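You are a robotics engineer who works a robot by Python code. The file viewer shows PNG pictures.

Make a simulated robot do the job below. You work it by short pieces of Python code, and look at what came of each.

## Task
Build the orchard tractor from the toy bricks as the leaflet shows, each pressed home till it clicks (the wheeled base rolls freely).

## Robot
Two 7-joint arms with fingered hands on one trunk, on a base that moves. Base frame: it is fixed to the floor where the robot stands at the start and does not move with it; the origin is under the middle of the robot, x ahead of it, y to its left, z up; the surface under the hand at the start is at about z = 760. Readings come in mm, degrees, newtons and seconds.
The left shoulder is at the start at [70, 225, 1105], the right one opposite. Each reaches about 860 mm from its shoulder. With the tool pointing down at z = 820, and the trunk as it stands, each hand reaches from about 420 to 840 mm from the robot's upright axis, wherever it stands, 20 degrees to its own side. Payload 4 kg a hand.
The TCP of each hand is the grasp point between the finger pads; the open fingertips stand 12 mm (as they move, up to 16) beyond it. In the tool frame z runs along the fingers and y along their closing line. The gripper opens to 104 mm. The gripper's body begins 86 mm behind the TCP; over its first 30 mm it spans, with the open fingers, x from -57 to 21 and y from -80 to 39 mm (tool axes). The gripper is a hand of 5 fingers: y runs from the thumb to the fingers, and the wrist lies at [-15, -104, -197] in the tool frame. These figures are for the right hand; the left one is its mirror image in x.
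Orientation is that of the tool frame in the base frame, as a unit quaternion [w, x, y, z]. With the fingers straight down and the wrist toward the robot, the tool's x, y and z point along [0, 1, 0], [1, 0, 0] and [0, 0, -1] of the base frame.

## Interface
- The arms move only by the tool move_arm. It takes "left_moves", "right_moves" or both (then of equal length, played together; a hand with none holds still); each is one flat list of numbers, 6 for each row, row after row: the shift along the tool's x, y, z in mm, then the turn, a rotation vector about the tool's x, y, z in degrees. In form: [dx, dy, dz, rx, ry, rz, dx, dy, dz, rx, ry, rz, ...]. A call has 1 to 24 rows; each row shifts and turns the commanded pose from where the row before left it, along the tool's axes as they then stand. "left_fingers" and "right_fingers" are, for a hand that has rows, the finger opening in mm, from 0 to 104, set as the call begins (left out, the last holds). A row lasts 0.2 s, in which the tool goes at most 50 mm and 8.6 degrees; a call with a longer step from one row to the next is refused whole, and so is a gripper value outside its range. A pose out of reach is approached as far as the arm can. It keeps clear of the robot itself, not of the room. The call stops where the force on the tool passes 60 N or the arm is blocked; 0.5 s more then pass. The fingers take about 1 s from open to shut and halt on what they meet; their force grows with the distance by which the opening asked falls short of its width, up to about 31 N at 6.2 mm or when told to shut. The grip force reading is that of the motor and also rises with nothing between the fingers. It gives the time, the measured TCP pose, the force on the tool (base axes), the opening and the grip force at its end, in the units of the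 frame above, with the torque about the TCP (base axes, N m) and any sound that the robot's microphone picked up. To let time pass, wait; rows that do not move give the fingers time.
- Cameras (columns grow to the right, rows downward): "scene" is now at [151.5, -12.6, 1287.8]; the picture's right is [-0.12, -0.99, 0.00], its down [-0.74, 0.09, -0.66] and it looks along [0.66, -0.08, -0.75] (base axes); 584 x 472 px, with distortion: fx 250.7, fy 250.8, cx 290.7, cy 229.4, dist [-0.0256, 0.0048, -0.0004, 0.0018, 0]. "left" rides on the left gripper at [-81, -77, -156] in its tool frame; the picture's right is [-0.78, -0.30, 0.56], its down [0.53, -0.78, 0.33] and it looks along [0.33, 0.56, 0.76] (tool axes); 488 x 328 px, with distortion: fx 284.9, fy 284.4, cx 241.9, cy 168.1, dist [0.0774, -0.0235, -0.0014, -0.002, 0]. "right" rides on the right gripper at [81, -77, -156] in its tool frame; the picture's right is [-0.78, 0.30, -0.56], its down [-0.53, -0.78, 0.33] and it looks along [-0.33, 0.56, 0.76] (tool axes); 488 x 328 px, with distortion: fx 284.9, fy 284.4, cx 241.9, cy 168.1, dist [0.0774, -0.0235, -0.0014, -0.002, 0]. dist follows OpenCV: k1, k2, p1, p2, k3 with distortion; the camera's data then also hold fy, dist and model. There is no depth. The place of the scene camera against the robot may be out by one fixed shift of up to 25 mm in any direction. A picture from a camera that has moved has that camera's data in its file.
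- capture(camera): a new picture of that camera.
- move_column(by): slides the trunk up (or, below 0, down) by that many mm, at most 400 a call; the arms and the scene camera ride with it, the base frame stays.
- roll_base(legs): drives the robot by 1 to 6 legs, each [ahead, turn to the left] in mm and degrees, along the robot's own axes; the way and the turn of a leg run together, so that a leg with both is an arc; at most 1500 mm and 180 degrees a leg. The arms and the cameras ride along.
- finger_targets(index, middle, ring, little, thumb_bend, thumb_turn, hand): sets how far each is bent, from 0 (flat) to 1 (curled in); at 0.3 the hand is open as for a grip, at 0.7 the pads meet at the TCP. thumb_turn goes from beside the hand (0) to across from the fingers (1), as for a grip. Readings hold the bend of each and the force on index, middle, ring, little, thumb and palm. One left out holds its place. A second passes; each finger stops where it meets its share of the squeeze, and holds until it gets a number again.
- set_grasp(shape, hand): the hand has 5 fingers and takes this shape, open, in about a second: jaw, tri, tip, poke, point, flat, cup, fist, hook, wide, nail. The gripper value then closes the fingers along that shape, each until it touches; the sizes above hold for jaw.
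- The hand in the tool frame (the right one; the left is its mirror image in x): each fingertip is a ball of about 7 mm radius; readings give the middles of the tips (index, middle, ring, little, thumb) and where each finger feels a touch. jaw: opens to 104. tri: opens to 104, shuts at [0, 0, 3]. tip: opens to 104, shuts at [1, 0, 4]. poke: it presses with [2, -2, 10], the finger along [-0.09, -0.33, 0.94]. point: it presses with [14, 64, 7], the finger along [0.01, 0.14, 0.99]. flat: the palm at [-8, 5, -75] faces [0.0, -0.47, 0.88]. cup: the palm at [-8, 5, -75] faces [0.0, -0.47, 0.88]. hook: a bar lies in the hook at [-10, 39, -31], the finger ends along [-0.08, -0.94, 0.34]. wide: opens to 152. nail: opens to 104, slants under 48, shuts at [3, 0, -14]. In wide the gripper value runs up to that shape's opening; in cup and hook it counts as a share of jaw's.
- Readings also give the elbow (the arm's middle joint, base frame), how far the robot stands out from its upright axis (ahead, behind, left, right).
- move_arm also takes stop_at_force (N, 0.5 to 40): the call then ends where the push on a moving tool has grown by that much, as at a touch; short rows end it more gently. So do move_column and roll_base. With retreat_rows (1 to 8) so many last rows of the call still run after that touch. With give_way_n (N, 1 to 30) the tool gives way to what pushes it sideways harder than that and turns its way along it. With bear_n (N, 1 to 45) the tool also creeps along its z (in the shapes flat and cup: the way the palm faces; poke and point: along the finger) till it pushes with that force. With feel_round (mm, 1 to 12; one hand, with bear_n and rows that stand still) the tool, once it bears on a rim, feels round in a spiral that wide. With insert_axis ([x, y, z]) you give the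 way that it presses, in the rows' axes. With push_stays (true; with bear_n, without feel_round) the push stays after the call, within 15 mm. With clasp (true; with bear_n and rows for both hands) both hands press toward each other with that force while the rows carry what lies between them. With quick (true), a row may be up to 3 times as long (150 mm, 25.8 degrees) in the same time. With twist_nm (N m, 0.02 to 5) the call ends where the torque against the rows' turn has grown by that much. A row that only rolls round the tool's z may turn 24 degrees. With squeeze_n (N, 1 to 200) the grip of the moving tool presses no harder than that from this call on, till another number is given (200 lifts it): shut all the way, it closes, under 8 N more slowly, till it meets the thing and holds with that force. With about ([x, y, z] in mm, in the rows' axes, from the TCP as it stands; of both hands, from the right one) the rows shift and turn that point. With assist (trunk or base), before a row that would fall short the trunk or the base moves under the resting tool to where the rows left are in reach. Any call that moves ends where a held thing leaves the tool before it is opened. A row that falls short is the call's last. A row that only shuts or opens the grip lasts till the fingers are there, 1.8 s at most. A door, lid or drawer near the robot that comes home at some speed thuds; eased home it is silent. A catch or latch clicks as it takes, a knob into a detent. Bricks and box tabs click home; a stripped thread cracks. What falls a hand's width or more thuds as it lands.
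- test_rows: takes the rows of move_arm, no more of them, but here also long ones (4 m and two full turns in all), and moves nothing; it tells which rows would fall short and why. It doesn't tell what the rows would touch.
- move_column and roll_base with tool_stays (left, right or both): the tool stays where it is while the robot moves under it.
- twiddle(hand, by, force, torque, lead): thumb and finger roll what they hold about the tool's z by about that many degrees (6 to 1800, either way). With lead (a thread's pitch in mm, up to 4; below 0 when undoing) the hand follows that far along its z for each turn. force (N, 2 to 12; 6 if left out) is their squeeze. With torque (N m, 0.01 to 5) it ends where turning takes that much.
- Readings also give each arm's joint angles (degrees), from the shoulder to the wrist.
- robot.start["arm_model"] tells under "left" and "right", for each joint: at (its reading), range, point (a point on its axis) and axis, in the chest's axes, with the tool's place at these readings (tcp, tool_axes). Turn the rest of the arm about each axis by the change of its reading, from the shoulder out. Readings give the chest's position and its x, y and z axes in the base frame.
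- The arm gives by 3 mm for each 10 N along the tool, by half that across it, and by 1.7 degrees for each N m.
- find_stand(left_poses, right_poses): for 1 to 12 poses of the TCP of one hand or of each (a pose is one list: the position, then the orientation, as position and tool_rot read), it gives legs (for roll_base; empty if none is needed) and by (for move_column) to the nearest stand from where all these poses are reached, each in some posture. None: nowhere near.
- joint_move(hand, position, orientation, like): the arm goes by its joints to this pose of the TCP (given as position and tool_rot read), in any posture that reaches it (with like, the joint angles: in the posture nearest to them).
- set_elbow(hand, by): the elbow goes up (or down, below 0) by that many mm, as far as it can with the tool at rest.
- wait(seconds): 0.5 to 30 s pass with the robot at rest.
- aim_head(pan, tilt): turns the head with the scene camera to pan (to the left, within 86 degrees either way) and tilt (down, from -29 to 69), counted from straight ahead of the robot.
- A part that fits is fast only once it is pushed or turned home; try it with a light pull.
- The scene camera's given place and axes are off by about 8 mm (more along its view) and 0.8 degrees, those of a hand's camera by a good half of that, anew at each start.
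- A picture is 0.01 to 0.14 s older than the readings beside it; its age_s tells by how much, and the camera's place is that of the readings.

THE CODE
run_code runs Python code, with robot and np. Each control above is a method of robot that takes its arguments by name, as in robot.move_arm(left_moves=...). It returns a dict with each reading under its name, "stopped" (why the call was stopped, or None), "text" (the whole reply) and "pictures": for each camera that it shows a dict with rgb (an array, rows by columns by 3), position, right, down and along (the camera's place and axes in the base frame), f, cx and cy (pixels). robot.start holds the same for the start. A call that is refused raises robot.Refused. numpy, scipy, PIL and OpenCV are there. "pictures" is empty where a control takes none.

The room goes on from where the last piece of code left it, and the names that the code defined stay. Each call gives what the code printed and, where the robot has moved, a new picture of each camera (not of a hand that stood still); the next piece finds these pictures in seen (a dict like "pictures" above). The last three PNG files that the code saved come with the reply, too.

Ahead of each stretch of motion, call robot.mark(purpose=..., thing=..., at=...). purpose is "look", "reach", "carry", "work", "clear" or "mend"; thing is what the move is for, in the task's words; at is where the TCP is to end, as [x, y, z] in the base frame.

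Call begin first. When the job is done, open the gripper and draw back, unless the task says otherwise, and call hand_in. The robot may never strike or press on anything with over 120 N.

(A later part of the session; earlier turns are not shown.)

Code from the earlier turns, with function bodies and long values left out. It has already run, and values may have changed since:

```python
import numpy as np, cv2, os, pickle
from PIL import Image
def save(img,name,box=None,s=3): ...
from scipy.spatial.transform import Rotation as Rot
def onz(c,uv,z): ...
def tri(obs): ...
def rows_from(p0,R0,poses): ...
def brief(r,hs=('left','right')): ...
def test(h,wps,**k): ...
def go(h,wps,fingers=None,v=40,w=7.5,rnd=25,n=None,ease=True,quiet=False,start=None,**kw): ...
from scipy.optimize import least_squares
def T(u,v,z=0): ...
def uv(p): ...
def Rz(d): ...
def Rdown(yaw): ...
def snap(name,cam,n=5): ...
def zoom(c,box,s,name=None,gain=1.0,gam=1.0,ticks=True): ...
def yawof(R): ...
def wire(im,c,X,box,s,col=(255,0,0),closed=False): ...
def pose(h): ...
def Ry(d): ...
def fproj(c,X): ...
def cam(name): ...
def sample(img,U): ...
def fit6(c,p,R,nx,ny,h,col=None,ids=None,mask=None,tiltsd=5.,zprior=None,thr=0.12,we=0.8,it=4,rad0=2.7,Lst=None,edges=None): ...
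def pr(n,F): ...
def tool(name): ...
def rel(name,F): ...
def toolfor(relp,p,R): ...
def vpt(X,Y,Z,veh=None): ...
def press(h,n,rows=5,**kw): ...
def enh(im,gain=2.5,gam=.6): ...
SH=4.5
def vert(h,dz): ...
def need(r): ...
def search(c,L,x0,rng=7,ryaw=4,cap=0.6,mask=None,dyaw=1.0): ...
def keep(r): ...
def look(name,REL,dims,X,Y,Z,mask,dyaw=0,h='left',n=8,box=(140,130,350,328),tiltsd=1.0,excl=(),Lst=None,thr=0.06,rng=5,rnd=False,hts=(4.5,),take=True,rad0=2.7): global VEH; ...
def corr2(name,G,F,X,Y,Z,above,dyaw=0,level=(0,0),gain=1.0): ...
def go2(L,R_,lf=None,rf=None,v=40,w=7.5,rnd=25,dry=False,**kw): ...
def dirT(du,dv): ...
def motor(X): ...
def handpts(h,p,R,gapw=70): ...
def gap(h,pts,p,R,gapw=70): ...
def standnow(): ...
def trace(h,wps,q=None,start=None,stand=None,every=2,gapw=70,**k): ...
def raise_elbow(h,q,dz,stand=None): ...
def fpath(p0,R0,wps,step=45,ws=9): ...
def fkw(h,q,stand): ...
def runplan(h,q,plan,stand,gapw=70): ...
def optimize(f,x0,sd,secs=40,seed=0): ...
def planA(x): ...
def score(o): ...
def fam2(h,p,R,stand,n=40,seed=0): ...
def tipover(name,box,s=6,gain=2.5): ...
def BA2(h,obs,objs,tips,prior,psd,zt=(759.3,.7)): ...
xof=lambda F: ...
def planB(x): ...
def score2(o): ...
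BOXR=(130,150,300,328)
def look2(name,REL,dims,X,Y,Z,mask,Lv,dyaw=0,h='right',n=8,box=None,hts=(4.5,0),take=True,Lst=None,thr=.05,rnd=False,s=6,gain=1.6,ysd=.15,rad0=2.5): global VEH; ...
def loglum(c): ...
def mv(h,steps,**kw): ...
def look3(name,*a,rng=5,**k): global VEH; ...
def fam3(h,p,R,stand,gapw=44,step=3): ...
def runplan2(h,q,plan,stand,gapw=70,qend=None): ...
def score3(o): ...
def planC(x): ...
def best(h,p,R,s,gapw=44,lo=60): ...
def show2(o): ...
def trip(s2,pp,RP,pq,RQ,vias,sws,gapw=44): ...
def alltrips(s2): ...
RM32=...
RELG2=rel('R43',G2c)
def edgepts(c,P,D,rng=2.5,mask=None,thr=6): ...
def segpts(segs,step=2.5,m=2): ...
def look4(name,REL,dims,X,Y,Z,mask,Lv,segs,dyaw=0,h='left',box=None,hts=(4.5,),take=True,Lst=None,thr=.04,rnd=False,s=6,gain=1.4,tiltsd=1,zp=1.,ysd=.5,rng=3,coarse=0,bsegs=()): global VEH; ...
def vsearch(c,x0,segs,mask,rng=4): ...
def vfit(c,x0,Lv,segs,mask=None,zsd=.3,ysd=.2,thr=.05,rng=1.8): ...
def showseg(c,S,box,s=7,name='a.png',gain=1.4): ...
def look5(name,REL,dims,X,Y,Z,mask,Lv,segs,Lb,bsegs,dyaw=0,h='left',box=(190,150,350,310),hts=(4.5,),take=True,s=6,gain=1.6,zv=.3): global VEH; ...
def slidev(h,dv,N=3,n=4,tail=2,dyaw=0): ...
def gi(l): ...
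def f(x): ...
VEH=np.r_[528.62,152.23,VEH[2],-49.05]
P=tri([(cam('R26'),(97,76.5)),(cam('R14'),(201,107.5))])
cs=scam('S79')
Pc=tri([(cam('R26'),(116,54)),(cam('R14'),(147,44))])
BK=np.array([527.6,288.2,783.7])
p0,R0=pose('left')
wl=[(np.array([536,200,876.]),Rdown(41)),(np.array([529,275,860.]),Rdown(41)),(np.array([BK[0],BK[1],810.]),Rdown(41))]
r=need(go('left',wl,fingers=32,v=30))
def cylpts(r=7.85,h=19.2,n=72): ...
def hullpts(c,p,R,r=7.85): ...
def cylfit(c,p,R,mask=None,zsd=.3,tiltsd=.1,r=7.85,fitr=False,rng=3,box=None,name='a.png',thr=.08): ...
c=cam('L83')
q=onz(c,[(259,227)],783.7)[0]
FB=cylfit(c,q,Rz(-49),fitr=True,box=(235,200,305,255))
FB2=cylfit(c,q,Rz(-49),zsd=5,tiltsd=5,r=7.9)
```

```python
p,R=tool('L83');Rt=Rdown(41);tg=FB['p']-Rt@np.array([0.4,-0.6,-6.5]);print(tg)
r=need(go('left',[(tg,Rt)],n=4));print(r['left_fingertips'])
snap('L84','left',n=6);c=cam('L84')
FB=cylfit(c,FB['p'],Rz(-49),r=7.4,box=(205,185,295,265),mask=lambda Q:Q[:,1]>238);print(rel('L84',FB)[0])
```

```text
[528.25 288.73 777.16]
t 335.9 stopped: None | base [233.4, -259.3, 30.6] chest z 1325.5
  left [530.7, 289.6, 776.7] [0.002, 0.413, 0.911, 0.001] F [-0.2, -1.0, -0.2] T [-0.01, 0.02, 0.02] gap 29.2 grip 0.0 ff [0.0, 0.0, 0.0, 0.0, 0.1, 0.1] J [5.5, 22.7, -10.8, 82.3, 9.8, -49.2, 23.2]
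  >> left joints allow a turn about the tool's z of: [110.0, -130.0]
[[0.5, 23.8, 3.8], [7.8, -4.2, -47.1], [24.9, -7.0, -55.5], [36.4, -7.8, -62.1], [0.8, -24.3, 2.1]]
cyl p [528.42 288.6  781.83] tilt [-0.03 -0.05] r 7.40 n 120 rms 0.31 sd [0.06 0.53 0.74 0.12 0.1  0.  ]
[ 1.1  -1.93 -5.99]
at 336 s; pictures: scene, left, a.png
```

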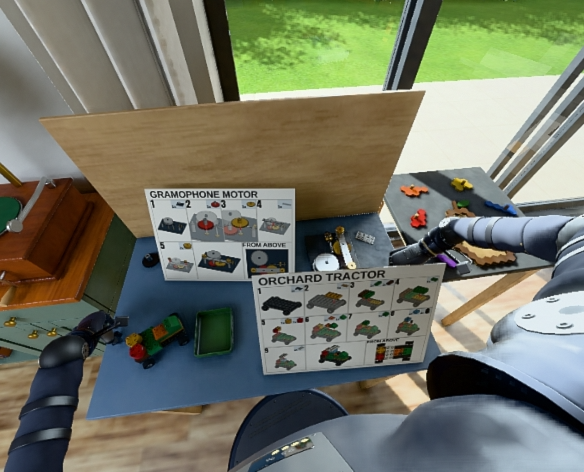

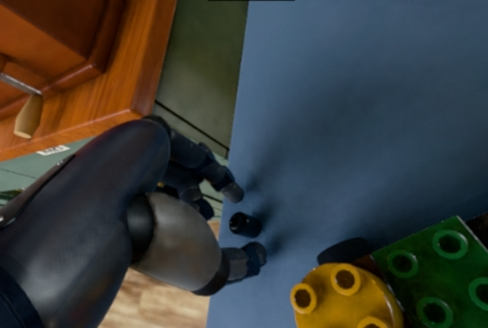

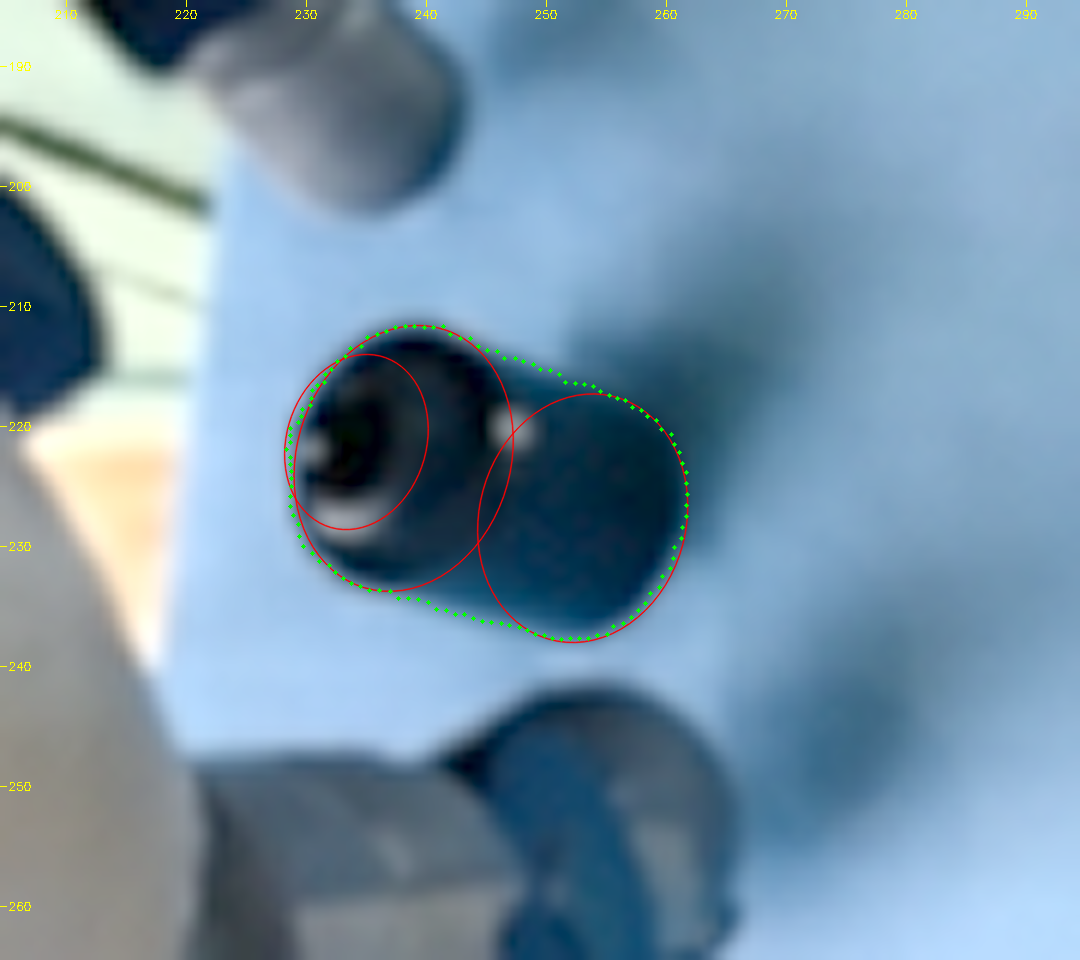

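```python
r=need(keep(robot.move_arm(left_moves=[0.3,-1.8,-1.5,0,0,0]+[0]*6*6,left_fingers=0,squeeze_n=6)));brief(r,('left',));print(r['left_fingertips'],r.get('left_touch'))
snap('L85','left',n=6);c=cam('L85');zoom(c,np.array([205,185,295,265]),12,name='a.png',gain=2,gam=.6)
```

```text
t 337.6 stopped: None | base [233.4, -259.3, 30.6] chest z 1325.5
  left [526.8, 287.1, 776.6] [0.002, 0.413, 0.911, 0.001] F [0.0, -0.4, -0.6] T [-0.02, 0.02, -0.01] gap 12.4 grip 5.7 ff [6.3, 0.0, 0.0, 0.0, 6.2, 0.0] J [4.9, 22.8, -10.6, 83.1, 9.8, -49.5, 23.3]
  >> left joints allow a turn about the tool's z of: [110.0, -130.0]
[[-0.3, 12.8, 3.7], [8.0, -2.7, -54.0], [24.9, -7.5, -62.4], [35.8, -6.7, -67.7], [-0.7, -12.6, 2.7]] [[0.1, 8.0, 4.6], None, None, None, [1.3, -7.7, 3.2]]
at 338 s; pictures: scene, left, a.png
```

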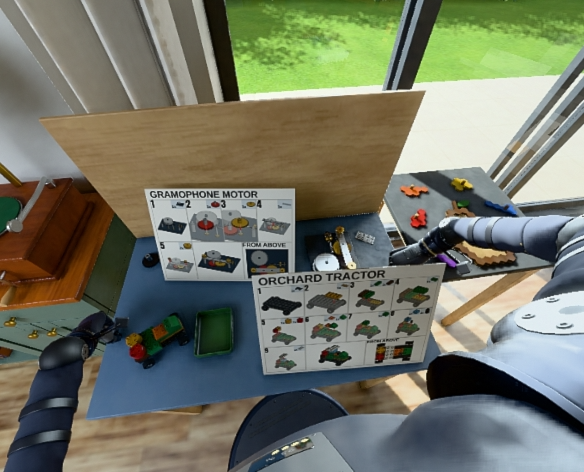

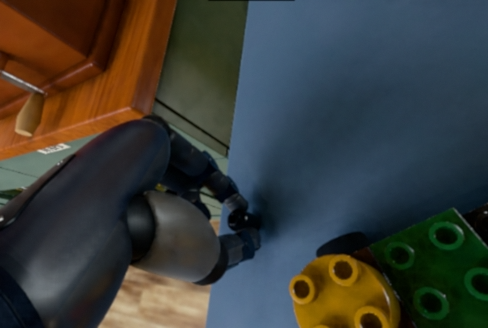

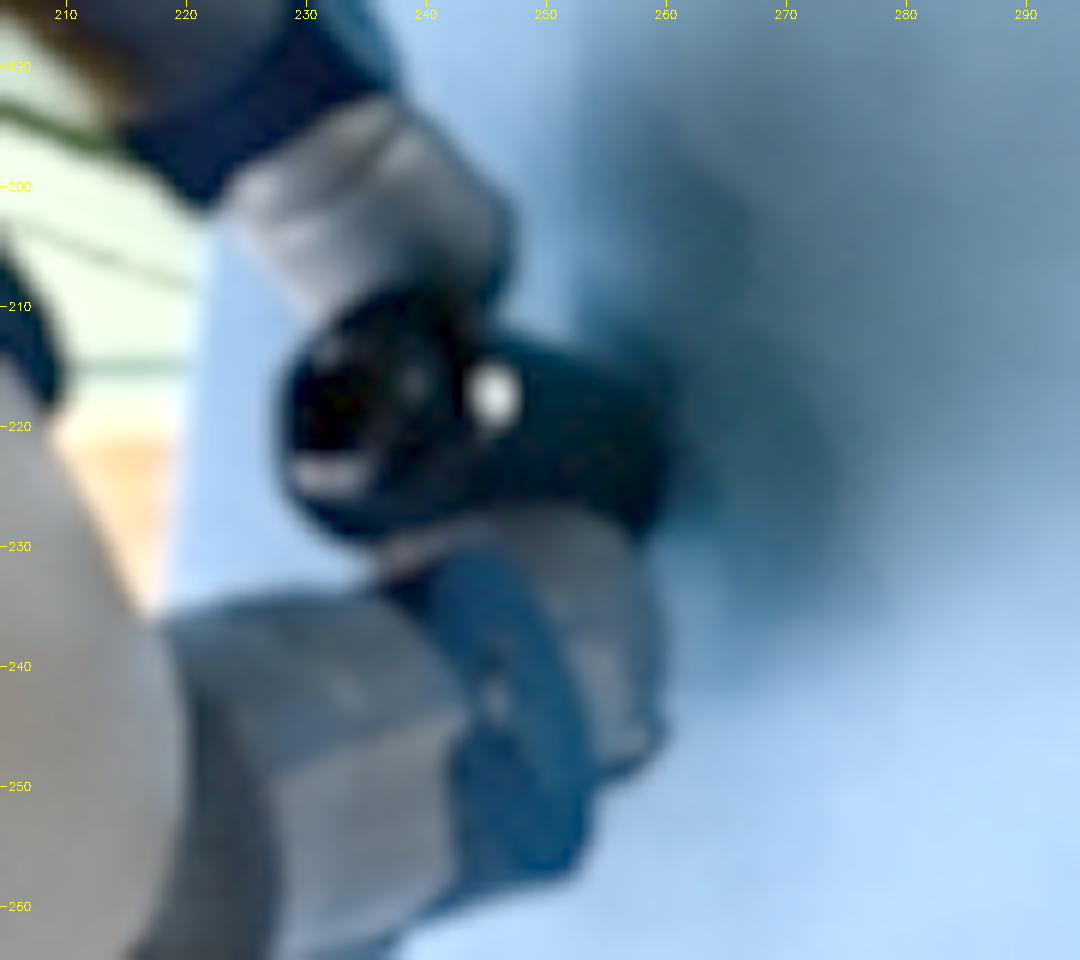

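```python
c=cam('L85');pT,RT=tool('L85')
BMASK=lambda Q:((Q[:,1]>226.5)&(Q[:,0]>235))|((Q[:,1]<211)&(Q[:,0]>241))
FB=cylfit(c,pT+RT@np.array([.7,.15,-6.7]),Rz(-49),r=7.4,box=(205,185,295,265),mask=BMASK,zsd=.05,rng=2);RELB=rel('L85',FB);print(RELB[0])
print(RELG2)
```

```text
cyl p [526.09 288.08 783.57] tilt [0.02 0.  ] r 7.40 n 77 rms 0.46 sd [0.08 0.11 0.05 0.1  0.1  0.  ]
[ 0.88  0.09 -6.7 ]
(array([ 0.28, -0.55, -3.71]), array([[-0.99, -0.01,  0.13],
       [-0.01,  1.  , -0.  ],
       [-0.13, -0.  , -0.99]]))
at 338 s; pictures: a.png
```

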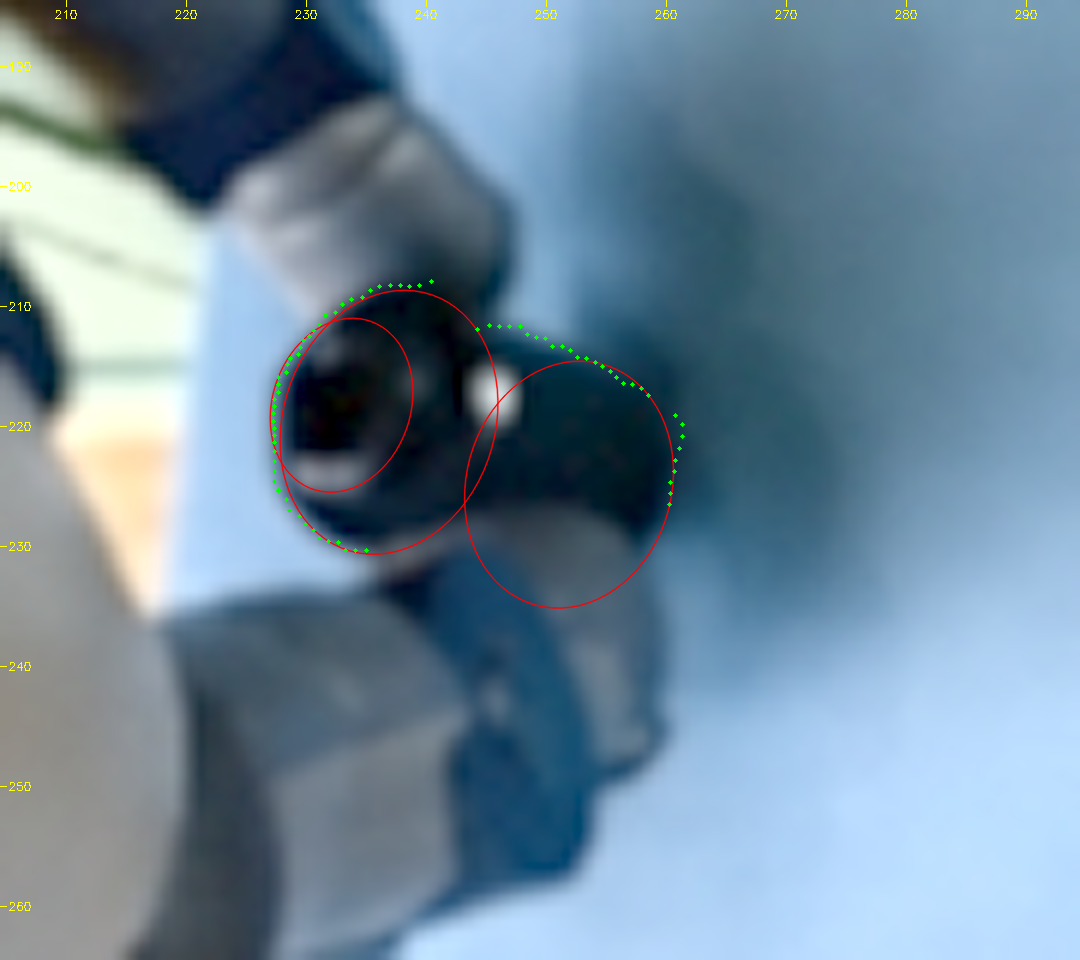

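```python
c=cam('L83');Lr=np.array([(-56,24,38.4),(-40,24,38.4),(-56,8,38.4),(-40,8,38.4),(-24,24,19.2),(-8,24,19.2),(-24,8,19.2),(-8,8,19.2)],float)
x,sc=search(c,Lr,VEH,rng=7,ryaw=3);G=fit6(c,x[:3],Rz(x[3]),8,4,9.6,Lst=Lr,thr=.06,tiltsd=.3,rad0=2.2,zprior=(795.3,1));pr('veh',G);VEH=np.r_[G['p'][:2],VEH[2],G['yaw']]
pr_,Rr_=pose('right');pl_,Rl_=pose('left')
seat=toolfor(RELG2,vpt(-16,0,38.4),Rz(VEH[3]));print(seat[0],yawof(seat[1]))
WR=[(pr_+[0,0,42],Rr_),(T(875,285,920),Rr_),(T(770,400,1050),Rdown(90)@Ry(10)),(T(330,300,1030),Rdown(45)@Ry(10)),(seat[0]+[0,0,75],seat[1]),(seat[0]+[0,0,42],seat[1])]
q=trace('right',WR,v=46)
q2=trace('right',[(seat[0],seat[1])],q=q)
WL=[(pl_+[0,0,60],Rl_),(np.array([500,335,885.]),Rdown(41)),(np.array([470,360,900.]),Rdown(41))]
go2(WL,WR,v=46,dry=True);
```

```text
veh p [526.58 155.24 795.43] yaw -49.04 tilt [-0.03  0.07] studs 5 edge 0 rms 0.27 sd [0.14 0.14 0.46 0.29 0.28 0.24]
[516.36 167.84 829.98] 41.300979651765616
0 [863. 243. 803.] q [  26   73  -73   66  142  -55 -113] e 0 sw 124 elbow [ 968.   72. 1227.] (74, 61, 79)
2 [871. 271. 888.] q [  33   82  -71   73  138  -61 -104] e 0 sw 118 elbow [ 984.   64. 1273.] (126, 73, 107)
4 [845. 318. 957.] q [ 42  82 -66  76 131 -68 -89] e 0 sw 106 elbow [ 982.   72. 1282.] (138, 116, 141)
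6 [ 798.  369. 1015.] q [ 52  76 -63  75 123 -73 -73] e 0 sw 93 elbow [ 965.   99. 1274.] (93, 99, 186)
8 [ 729.  391. 1048.] q [ 57  73 -63  81 117 -69 -54] e 0 sw 87 elbow [ 952.  118. 1271.] (83, 79, 213)
10 [ 640.  371. 1044.] q [ 58  71 -66  96 105 -55 -28] e 0 sw 86 elbow [ 946.  125. 1266.] (121, 57, 215)
12 [ 552.  350. 1040.] q [ 61  64 -70 106  84 -50   4] e 0 sw 84 elbow [ 919.  151. 1252.] (160, 53, 225)
14 [ 463.  330. 1036.] q [ 62  52 -72 111  61 -54  35] e 0 sw 79 elbow [ 865.  188. 1228.] (150, 78, 248)
16 [ 375.  310. 1032.] q [ 62  36 -74 109  45 -65  57] e 0 sw 72 elbow [ 784.  216. 1200.] (128, 78, 301)
18 [ 297.  276. 1008.] q [ 60  21 -77 103  33 -73  69] e 0 sw 68 elbow [ 702.  219. 1174.] (101, 107, 352)
20 [233. 228. 966.] q [ 57   9 -82  95  24 -75  76] e 0 sw 63 elbow [ 633.  198. 1147.] (69, 128, 387)
22 [169. 179. 924.] q [ 53  -5 -87  81  18 -74  81] e 0 sw 59 elbow [ 563.  160. 1128.] (53, 173, 436)
24 [141. 159. 872.] q [ 49 -12 -90  68  14 -68  84] e 0 sw 58 elbow [ 531.  126. 1115.] (53, 179, 450)
min gaps (arm, hand, motor) [53 48 79] max err 0.3
0 [141. 158. 862.] q [ 48 -12 -91  66  13 -66  84] e 0 sw 58 elbow [ 530.  123. 1112.] (52, 174, 447)
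2 [141. 159. 830.] q [ 46 -14 -92  60  11 -61  85] e 0 sw 57 elbow [ 526.  110. 1104.] (51, 160, 436)
min gaps (arm, hand, motor) [ 51 160 436] max err 0.1
Traceback (most recent call last):
  File "code235", line 9, in <module>
    go2(WL,WR,v=46,dry=True);
    ~~~^^^^^^^^^^^^^^^^^^^^^
  File "code89", line 3, in go2
    sl,sr=pose('left'),pose('right');n=max(len(path(*sl,L,v,w,None,rnd)),len(path(*sr,R_,v,w,None,rnd)));assert n<=24,n
                                                                                                                ^^^^^
AssertionError: 25
at 338 s; pictures: none, as the robot has not moved
```

```python
go2(WL,WR,v=48.5,dry=True)
a=dict(left_moves=rows_from(pl_,Rl_,[WL[0],WL[1],WL[2],WL[2],WL[2],WL[2],WL[2],WL[2]]),right_moves=rows_from(pr_,Rr_,WR+[seat,(seat[0]+[0,0,-8],seat[1])]))
print(robot.test_rows(**a)['text'])
```

```text
every row is in reach
left fingertips at the last pose, as now bent (base frame): [[481.0, 368.0, 895.0], [464.0, 366.0, 954.0], [449.0, 376.0, 962.0], [442.0, 384.0, 968.0], [461.0, 353.0, 897.0]]
right fingertips at the last pose, as now bent (base frame): [[525.0, 187.0, 869.0], [537.0, 174.0, 867.0], [536.0, 140.0, 933.0], [543.0, 130.0, 937.0], [500.0, 154.0, 869.0]]
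every row is in reach
left fingertips at the last pose, as now bent (base frame): [[481.0, 369.0, 896.0], [463.0, 366.0, 954.0], [449.0, 376.0, 962.0], [442.0, 384.0, 968.0], [461.0, 353.0, 897.0]]
right fingertips at the last pose, as now bent (base frame): [[525.0, 187.0, 819.0], [536.0, 174.0, 817.0], [535.0, 140.0, 883.0], [543.0, 130.0, 888.0], [500.0, 154.0, 819.0]]
at 338 s; pictures: scene
```

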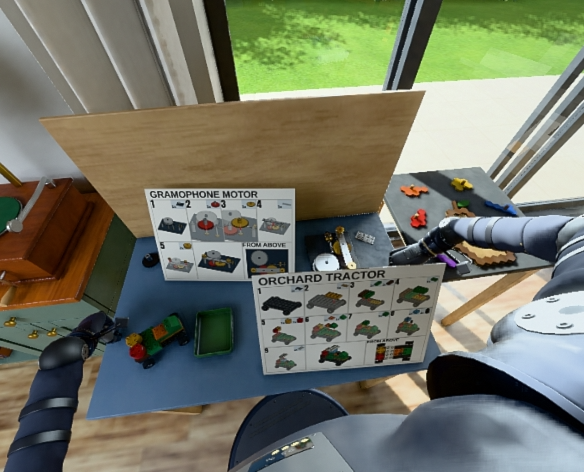

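```python
WL=[(pl_+[0,0,60],Rl_),(np.array([500,345,885.]),Rdown(41)),(np.array([468,378,895.]),Rdown(41))]
robot.mark(purpose='carry',thing='green 2x2 brick',at=[float(k) for k in seat[0]])
r=need(go2(WL,WR,v=48.5));print(r['left_fingertips'],r['right_fingertips'])
snap('R40','right',n=8);save(enh(cam('R40')['rgb'],1.6,.7),'a.png',s=2.5)
```

```text
t 342.9 stopped: None | base [233.4, -259.3, 30.6] chest z 1325.3
  left [468.8, 378.9, 897.1] [0.0, 0.416, 0.909, -0.001] F [0.0, -0.3, 0.1] T [-0.01, -0.01, 0.02] gap 10.5 grip 2.9 ff [3.2, 0.1, 0.0, 0.0, 3.1, 0.1] J [4.0, 39.3, -0.8, 94.6, 30.2, -61.3, 15.6]
  right [517.1, 168.4, 874.9] [-0.06, 0.413, 0.908, 0.026] F [0.3, -0.5, 0.4] T [0.03, 0.02, 0.01] gap 22.7 grip 20.2 ff [10.4, 9.8, 0.0, 0.0, 20.0, 0.1] J [48.8, -12.3, -90.0, 68.4, 13.8, -68.6, 83.5]
  >> left joints allow a turn about the tool's z of: [140.0, -180.0]
  >> right joints allow a turn about the tool's z of: [0.0, -60.0]
[[-0.9, 13.0, 3.3], [8.0, -2.7, -54.0], [25.0, -6.0, -62.8], [36.0, -6.4, -67.7], [-0.7, -12.6, 2.7]] [[8.9, 17.7, 3.8], [-7.4, 18.7, 3.5], [-25.0, -3.9, -64.8], [-36.8, -4.3, -71.3], [0.7, -22.1, 3.3]]
at 343 s; pictures: scene, right, left, a.png
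```

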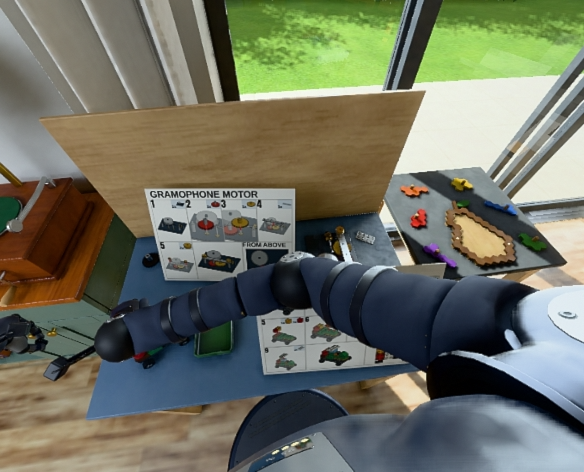

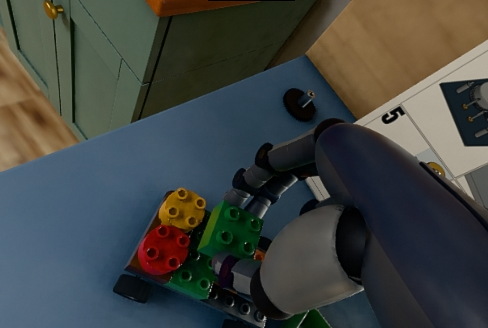

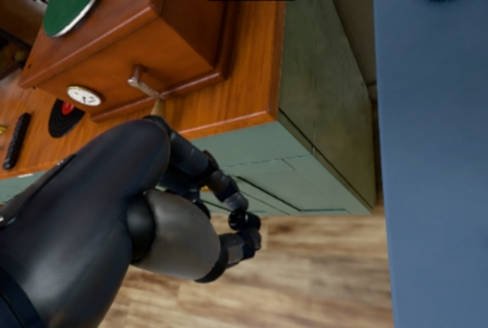

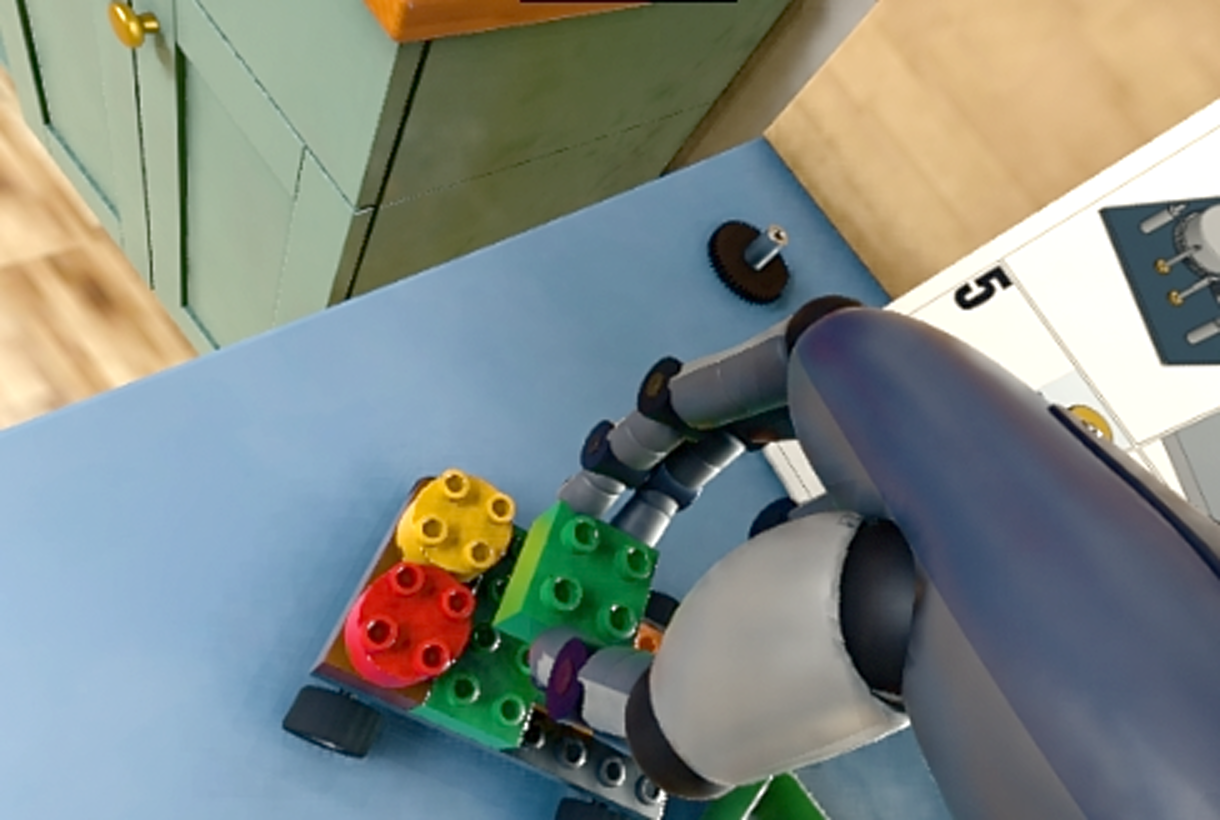

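```python
F,G,Fs=look('R40',RELG2,(2,2,19.2),-16,0,19.2,RM32,h='right',box=BOXR,take=False,hts=(45,),tiltsd=2)
print(rel('R40',F)[0],RELG2[0])
```

```text
veh p [528.34 154.19 793.94] yaw -48.98 tilt [0.27 0.09] studs 10 edge 0 rms 0.11 sd [0.32 0.22 0.57 0.29 0.38 0.18]
FREE [-2.43 -1.39 45.65] yaw 0.54 tilt [-0.4   0.59] n 4 rms 0.08 sdz 1.4 | by hand pose height 45.9
  if at 45.0: [-2.3  -0.88 44.99] yaw 0.66 tilt [-0.09  0.06] rms 0.10
[ 0.85 -1.48 -3.41] [ 0.28 -0.55 -3.71]
at 343 s; pictures: a.png
```

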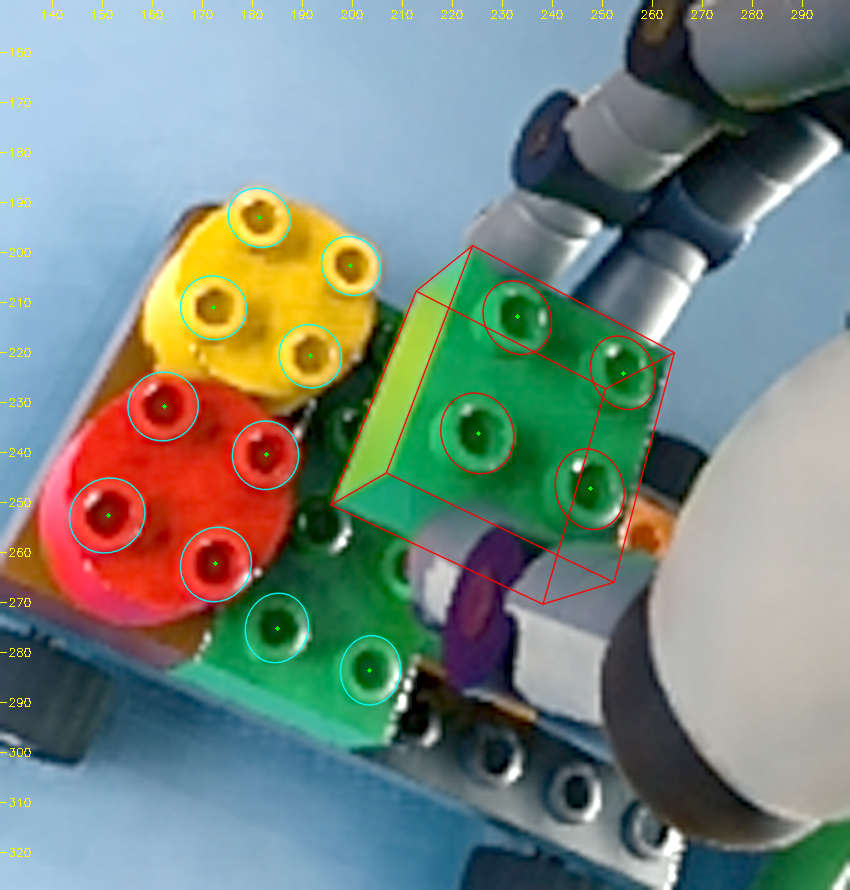

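```python
RELG2=rel('R40',F)
st,tg=corr2('R40',G,F,-16+1.0,0,19.2,25);print(tg[0]-st[0])
r=need(go('right',[tg],start=st,n=3))
F,G,Fs=look('R41',RELG2,(2,2,19.2),-16,0,19.2,RM32,h='right',box=BOXR,hts=(24,),tiltsd=1)
```

```text
[  3.31  -1.69 -20.65]
t 343.9 stopped: None | base [233.4, -259.3, 30.6] chest z 1325.3
  right [520.6, 165.8, 851.8] [-0.06, 0.416, 0.907, 0.025] F [-0.5, 1.2, -0.7] T [-0.02, 0.02, -0.02] gap 22.8 grip 19.7 ff [11.0, 9.2, 0.0, 0.0, 20.0, 0.0] J [47.0, -12.4, -90.6, 64.9, 12.1, -65.4, 84.1]
  >> right joints allow a turn about the tool's z of: [0.0, -50.0]
veh p [527.53 154.3  794.72] yaw -49.12 tilt [0.31 0.24] studs 9 edge 0 rms 0.14 sd [0.46 0.35 0.72 0.38 0.41 0.19]
FREE [ 2.78  1.22 21.07] yaw -0.99 tilt [-0.41  0.37] n 4 rms 0.03 sdz 1.3 | by hand pose height 22.2
  if at 24.0: [ 1.44 -0.   24.  ] yaw -0.99 tilt [0.14 0.21] rms 0.23
at 344 s; pictures: scene, right, a.png
```

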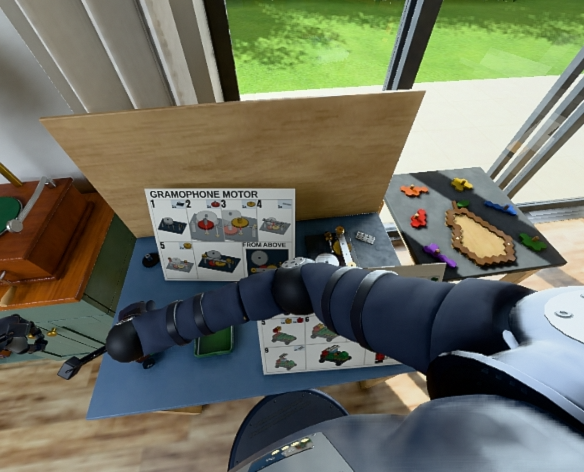

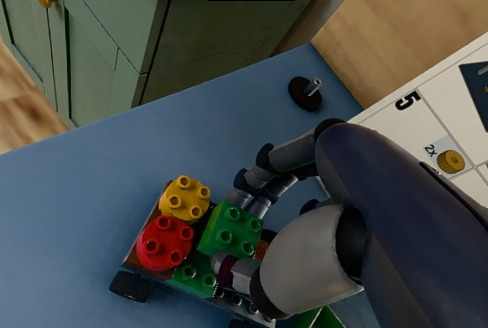

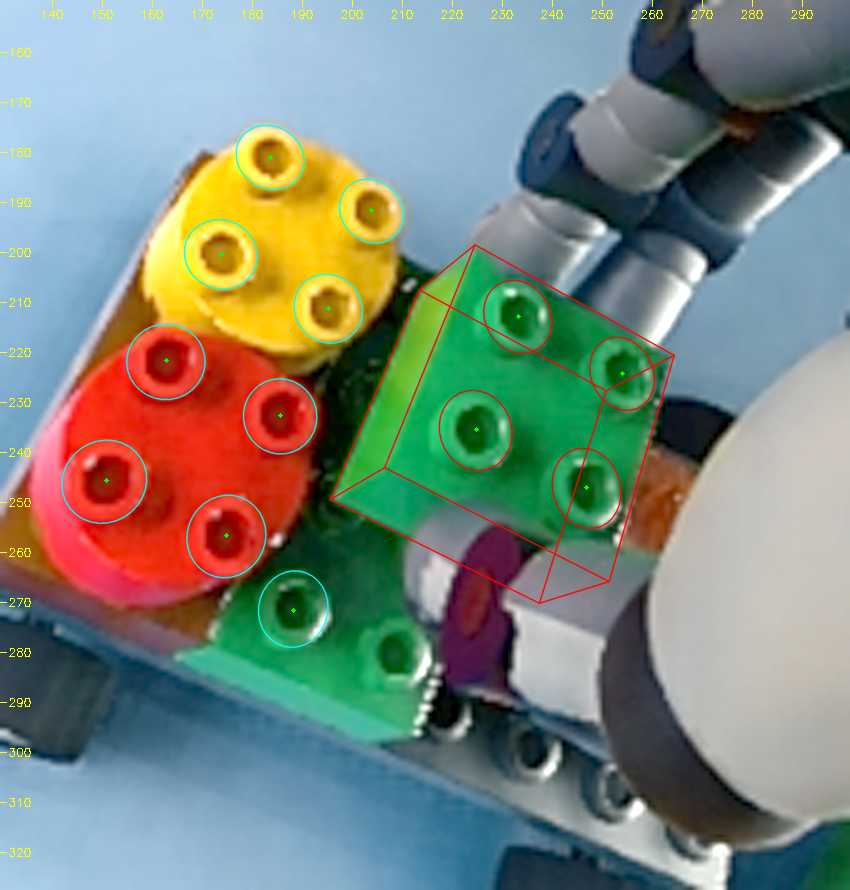

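```python
r=mv('right',[(0,-.3,-4,.4),(-1.1,-.3,-1,.3),(-1.1,0,0)])
F,G,Fs=look('R42',RELG2,(2,2,19.2),-16,0,19.2,RM32,h='right',box=BOXR,hts=(17,15),tiltsd=1)
```

```text
moved [-2.39 -1.39 -4.63] F [0.3, -0.4, 0.0] thumb [0.5, -22.5, 2.8]
veh p [527.19 154.66 795.45] yaw -49.04 tilt [0.37 0.22] studs 8 edge 0 rms 0.17 sd [0.53 0.37 0.75 0.38 0.44 0.19]
FREE [ 0.64 -0.32 16.17] yaw -1.23 tilt [-0.41  0.21] n 4 rms 0.05 sdz 1.3 | by hand pose height 16.9
  if at 17.0: [ 0.17 -0.62 16.99] yaw -1.14 tilt [-0.02  0.04] rms 0.08
  if at 15.0: [ 0.96  0.33 15.01] yaw -1.11 tilt [-0.13 -0.12] rms 0.09
at 345 s; pictures: scene, right, a.png
```

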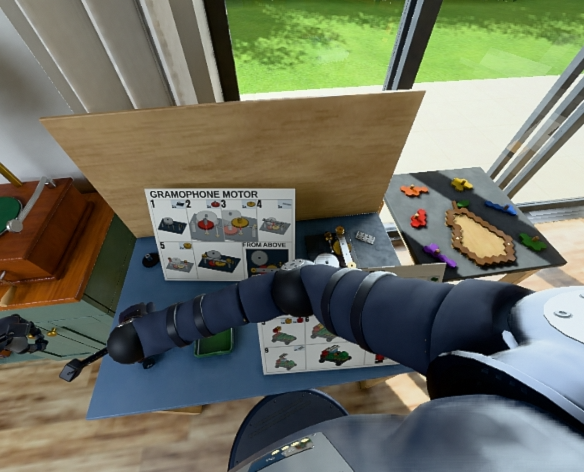

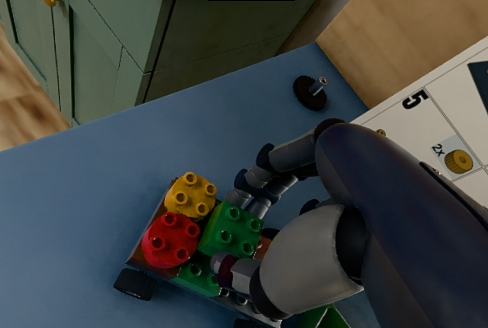

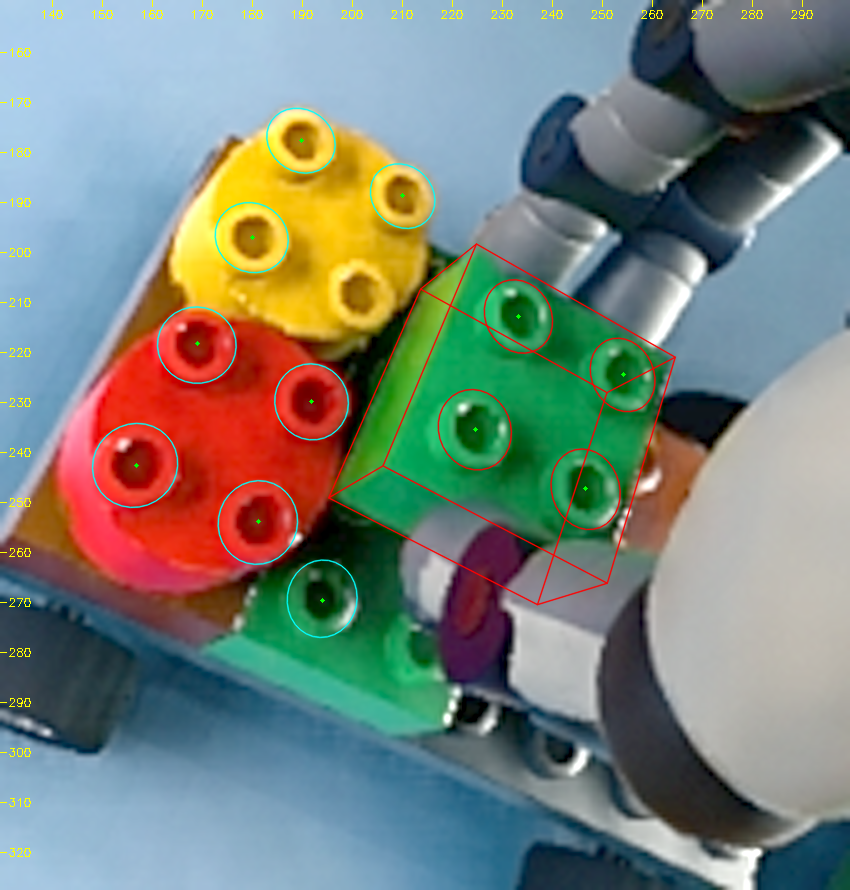

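```python
r=mv('right',[(-.7,.4,-.8,1.0)])
r=need(press('right',3,rows=4))
F,G,Fs=look('R43',RELG2,(2,2,19.2),-16,0,19.2,RM32,h='right',box=BOXR,hts=(12.8,4.5,3.5),tiltsd=1)
```

```text
moved [-1.58  0.8  -2.55] F [0.6, -1.2, 0.7] thumb [0.5, -22.5, 2.8]
t 346.7 stopped: None | base [233.4, -259.3, 30.6] chest z 1325.3
  right [518.4, 167.8, 841.3] [-0.061, 0.404, 0.913, 0.025] F [0.2, -0.4, -0.4] T [-0.02, -0.02, 0.02] gap 22.8 grip 20.2 ff [10.5, 9.6, 0.0, 0.0, 20.2, 0.1] J [46.2, -12.9, -91.0, 62.7, 11.8, -62.7, 83.0]
  >> right joints allow a turn about the tool's z of: [0.0, -50.0]
[[7.8, 18.4, 4.1], [-7.6, 18.8, 3.2], [-25.0, -3.9, -64.8], [-36.8, -4.3, -71.3], [0.5, -22.5, 2.8]] [[7.9, 14.0, 4.3], [-8.5, 13.2, 4.8], None, None, [1.3, -16.2, 3.3]]
veh p [527.64 154.65 794.65] yaw -49.05 tilt [0.43 0.28] studs 7 edge 0 rms 0.16 sd [0.57 0.38 0.76 0.39 0.46 0.18]
FREE [-0.1   0.27 10.96] yaw 0.69 tilt [-0.45  0.25] n 4 rms 0.04 sdz 1.3 | by hand pose height 11.0
  if at 12.8: [-0.97 -0.52 12.79] yaw 0.74 tilt [0.03 0.14] rms 0.15
  if at 4.5: [2.2  3.4  4.54] yaw 1.36 tilt [-0.26 -0.27] rms 0.49
  if at 3.5: [2.56 3.86 3.54] yaw 1.46 tilt [-0.26 -0.28] rms 0.56
at 347 s; pictures: scene, right, a.png
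```

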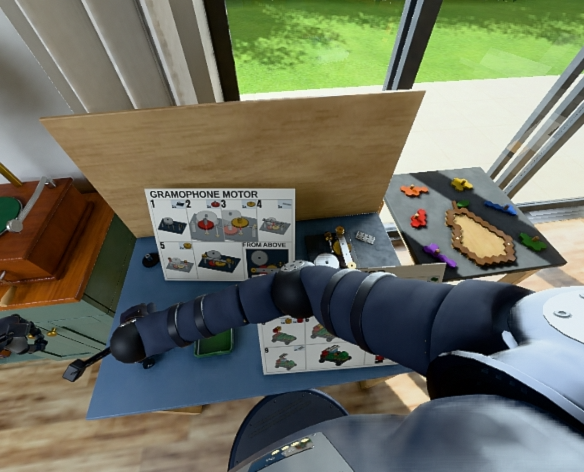

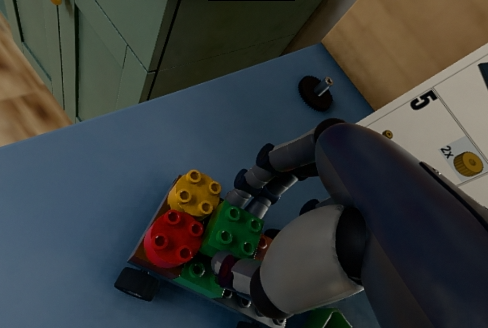

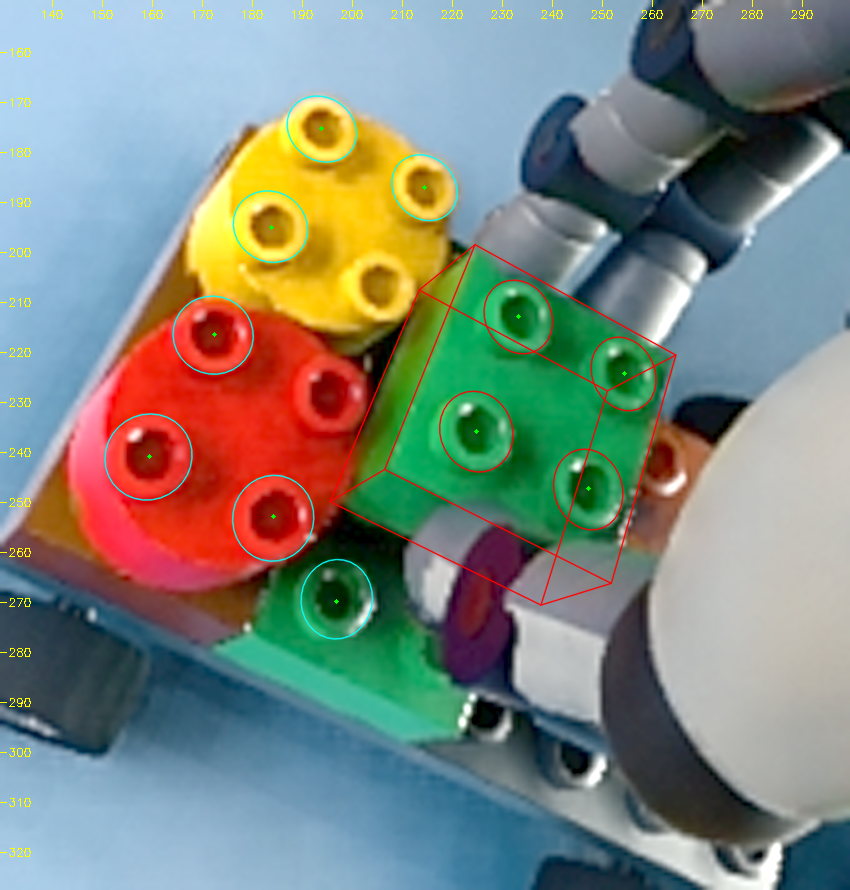

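```python
r=need(press('right',3,rows=4))
F,G,Fs=look('R44',RELG2,(2,2,19.2),-16,0,19.2,RM32,h='right',box=BOXR,hts=(4.5,3.5,2.5),tiltsd=1)
```

```text
t 347.9 stopped: None | base [233.4, -259.3, 30.6] chest z 1325.3
  right [518.4, 168.8, 835.5] [-0.06, 0.404, 0.913, 0.026] F [0.0, 0.2, 0.9] T [-0.01, 0.02, -0.02] gap 22.8 grip 19.6 ff [10.6, 9.8, 0.0, 0.0, 20.3, 0.1] J [45.9, -13.1, -91.2, 61.8, 11.4, -62.0, 83.1]
  >> right joints allow a turn about the tool's z of: [0.0, -50.0]
[[7.8, 18.4, 4.1], [-9.4, 19.1, 3.9], [-25.0, -3.9, -64.8], [-36.8, -4.3, -71.3], [-1.0, -22.3, 2.9]] [[7.7, 13.8, 4.5], [-9.0, 14.1, 3.9], None, None, [0.2, -16.9, 2.9]]
veh p [526.88 154.02 795.12] yaw -49.34 tilt [0.64 0.17] studs 6 edge 0 rms 0.13 sd [0.54 0.31 0.65 0.33 0.52 0.2 ]
FREE [0.27 1.09 4.87] yaw 1.24 tilt [-0.51 -0.04] n 4 rms 0.07 sdz 1.3 | by hand pose height 5.5
  if at 4.5: [0.22 1.27 4.51] yaw 1.32 tilt [-0.07 -0.11] rms 0.08
  if at 3.5: [0.6  1.76 3.52] yaw 1.36 tilt [-0.12 -0.18] rms 0.13
  if at 2.5: [0.99 2.23 2.53] yaw 1.39 tilt [-0.16 -0.24] rms 0.19
at 348 s; pictures: scene, right, a.png
```

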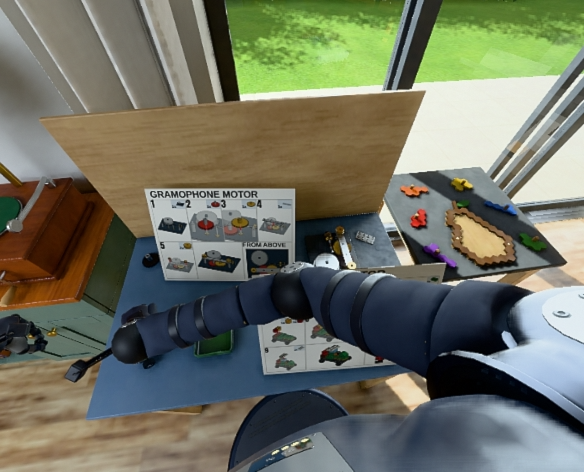

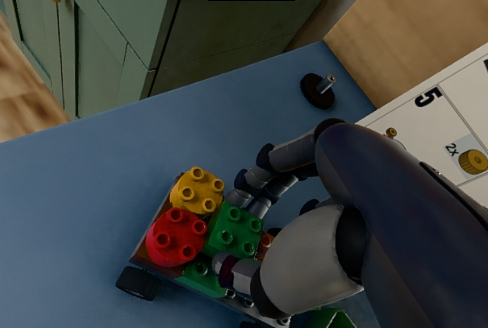

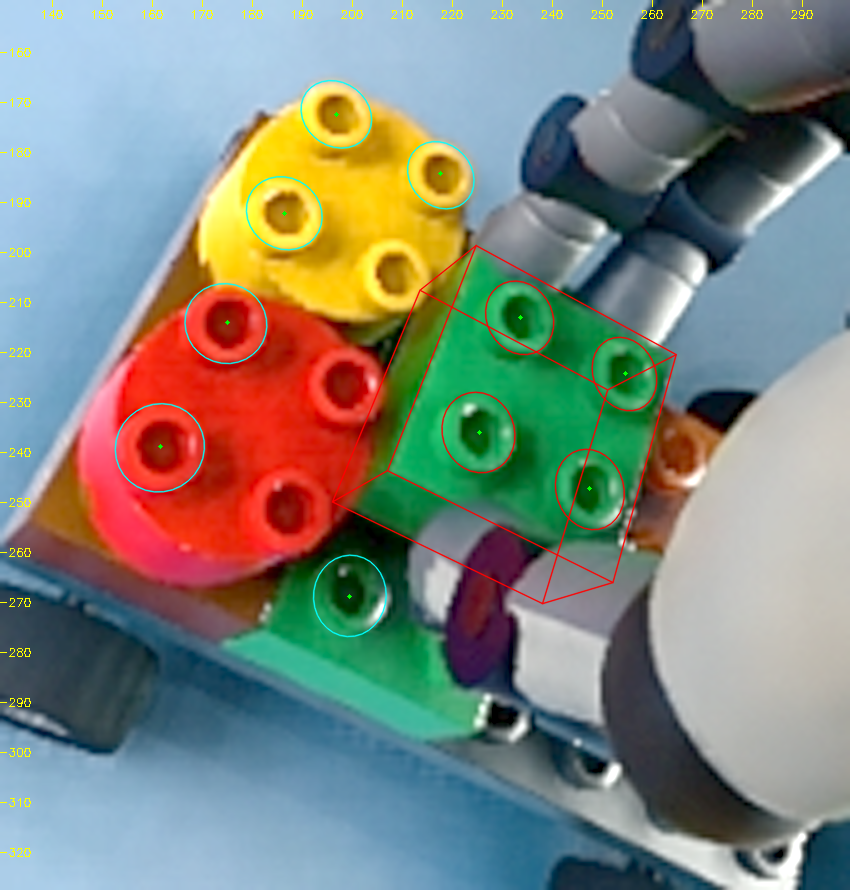

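```python
r=slidev('right',(0,-1.4),N=3,dyaw=-1.0);print(r['right_position'])
F,G,Fs=look('R45',RELG2,(2,2,19.2),-16,0,19.2,RM32,h='right',box=BOXR,hts=(4.5,3.5,2.5),tiltsd=1)
```

```text
moved [-0.33 -0.09 -2.39] F [0.6, 0.6, 3.0] T [0.03, 0.0, -0.02] thumb [-1.0, -22.3, 2.9]
[517.8, 167.9, 833.6]
veh p [527.24 154.36 795.19] yaw -49.10 tilt [1.03 0.13] studs 6 edge 0 rms 0.18 sd [0.65 0.32 0.71 0.32 0.61 0.2 ]
FREE [0.35 0.45 2.47] yaw 0.13 tilt [-0.72 -0.13] n 4 rms 0.07 sdz 1.3 | by hand pose height 2.9
  if at 4.5: [-0.75 -0.61  4.48] yaw 0.19 tilt [0.04 0.13] rms 0.15
  if at 3.5: [-0.34 -0.11  3.49] yaw 0.21 tilt [-0.03  0.05] rms 0.10
  if at 2.5: [0.07 0.38 2.51] yaw 0.21 tilt [-0.09 -0.02] rms 0.08
at 349 s; pictures: scene, a.png
```

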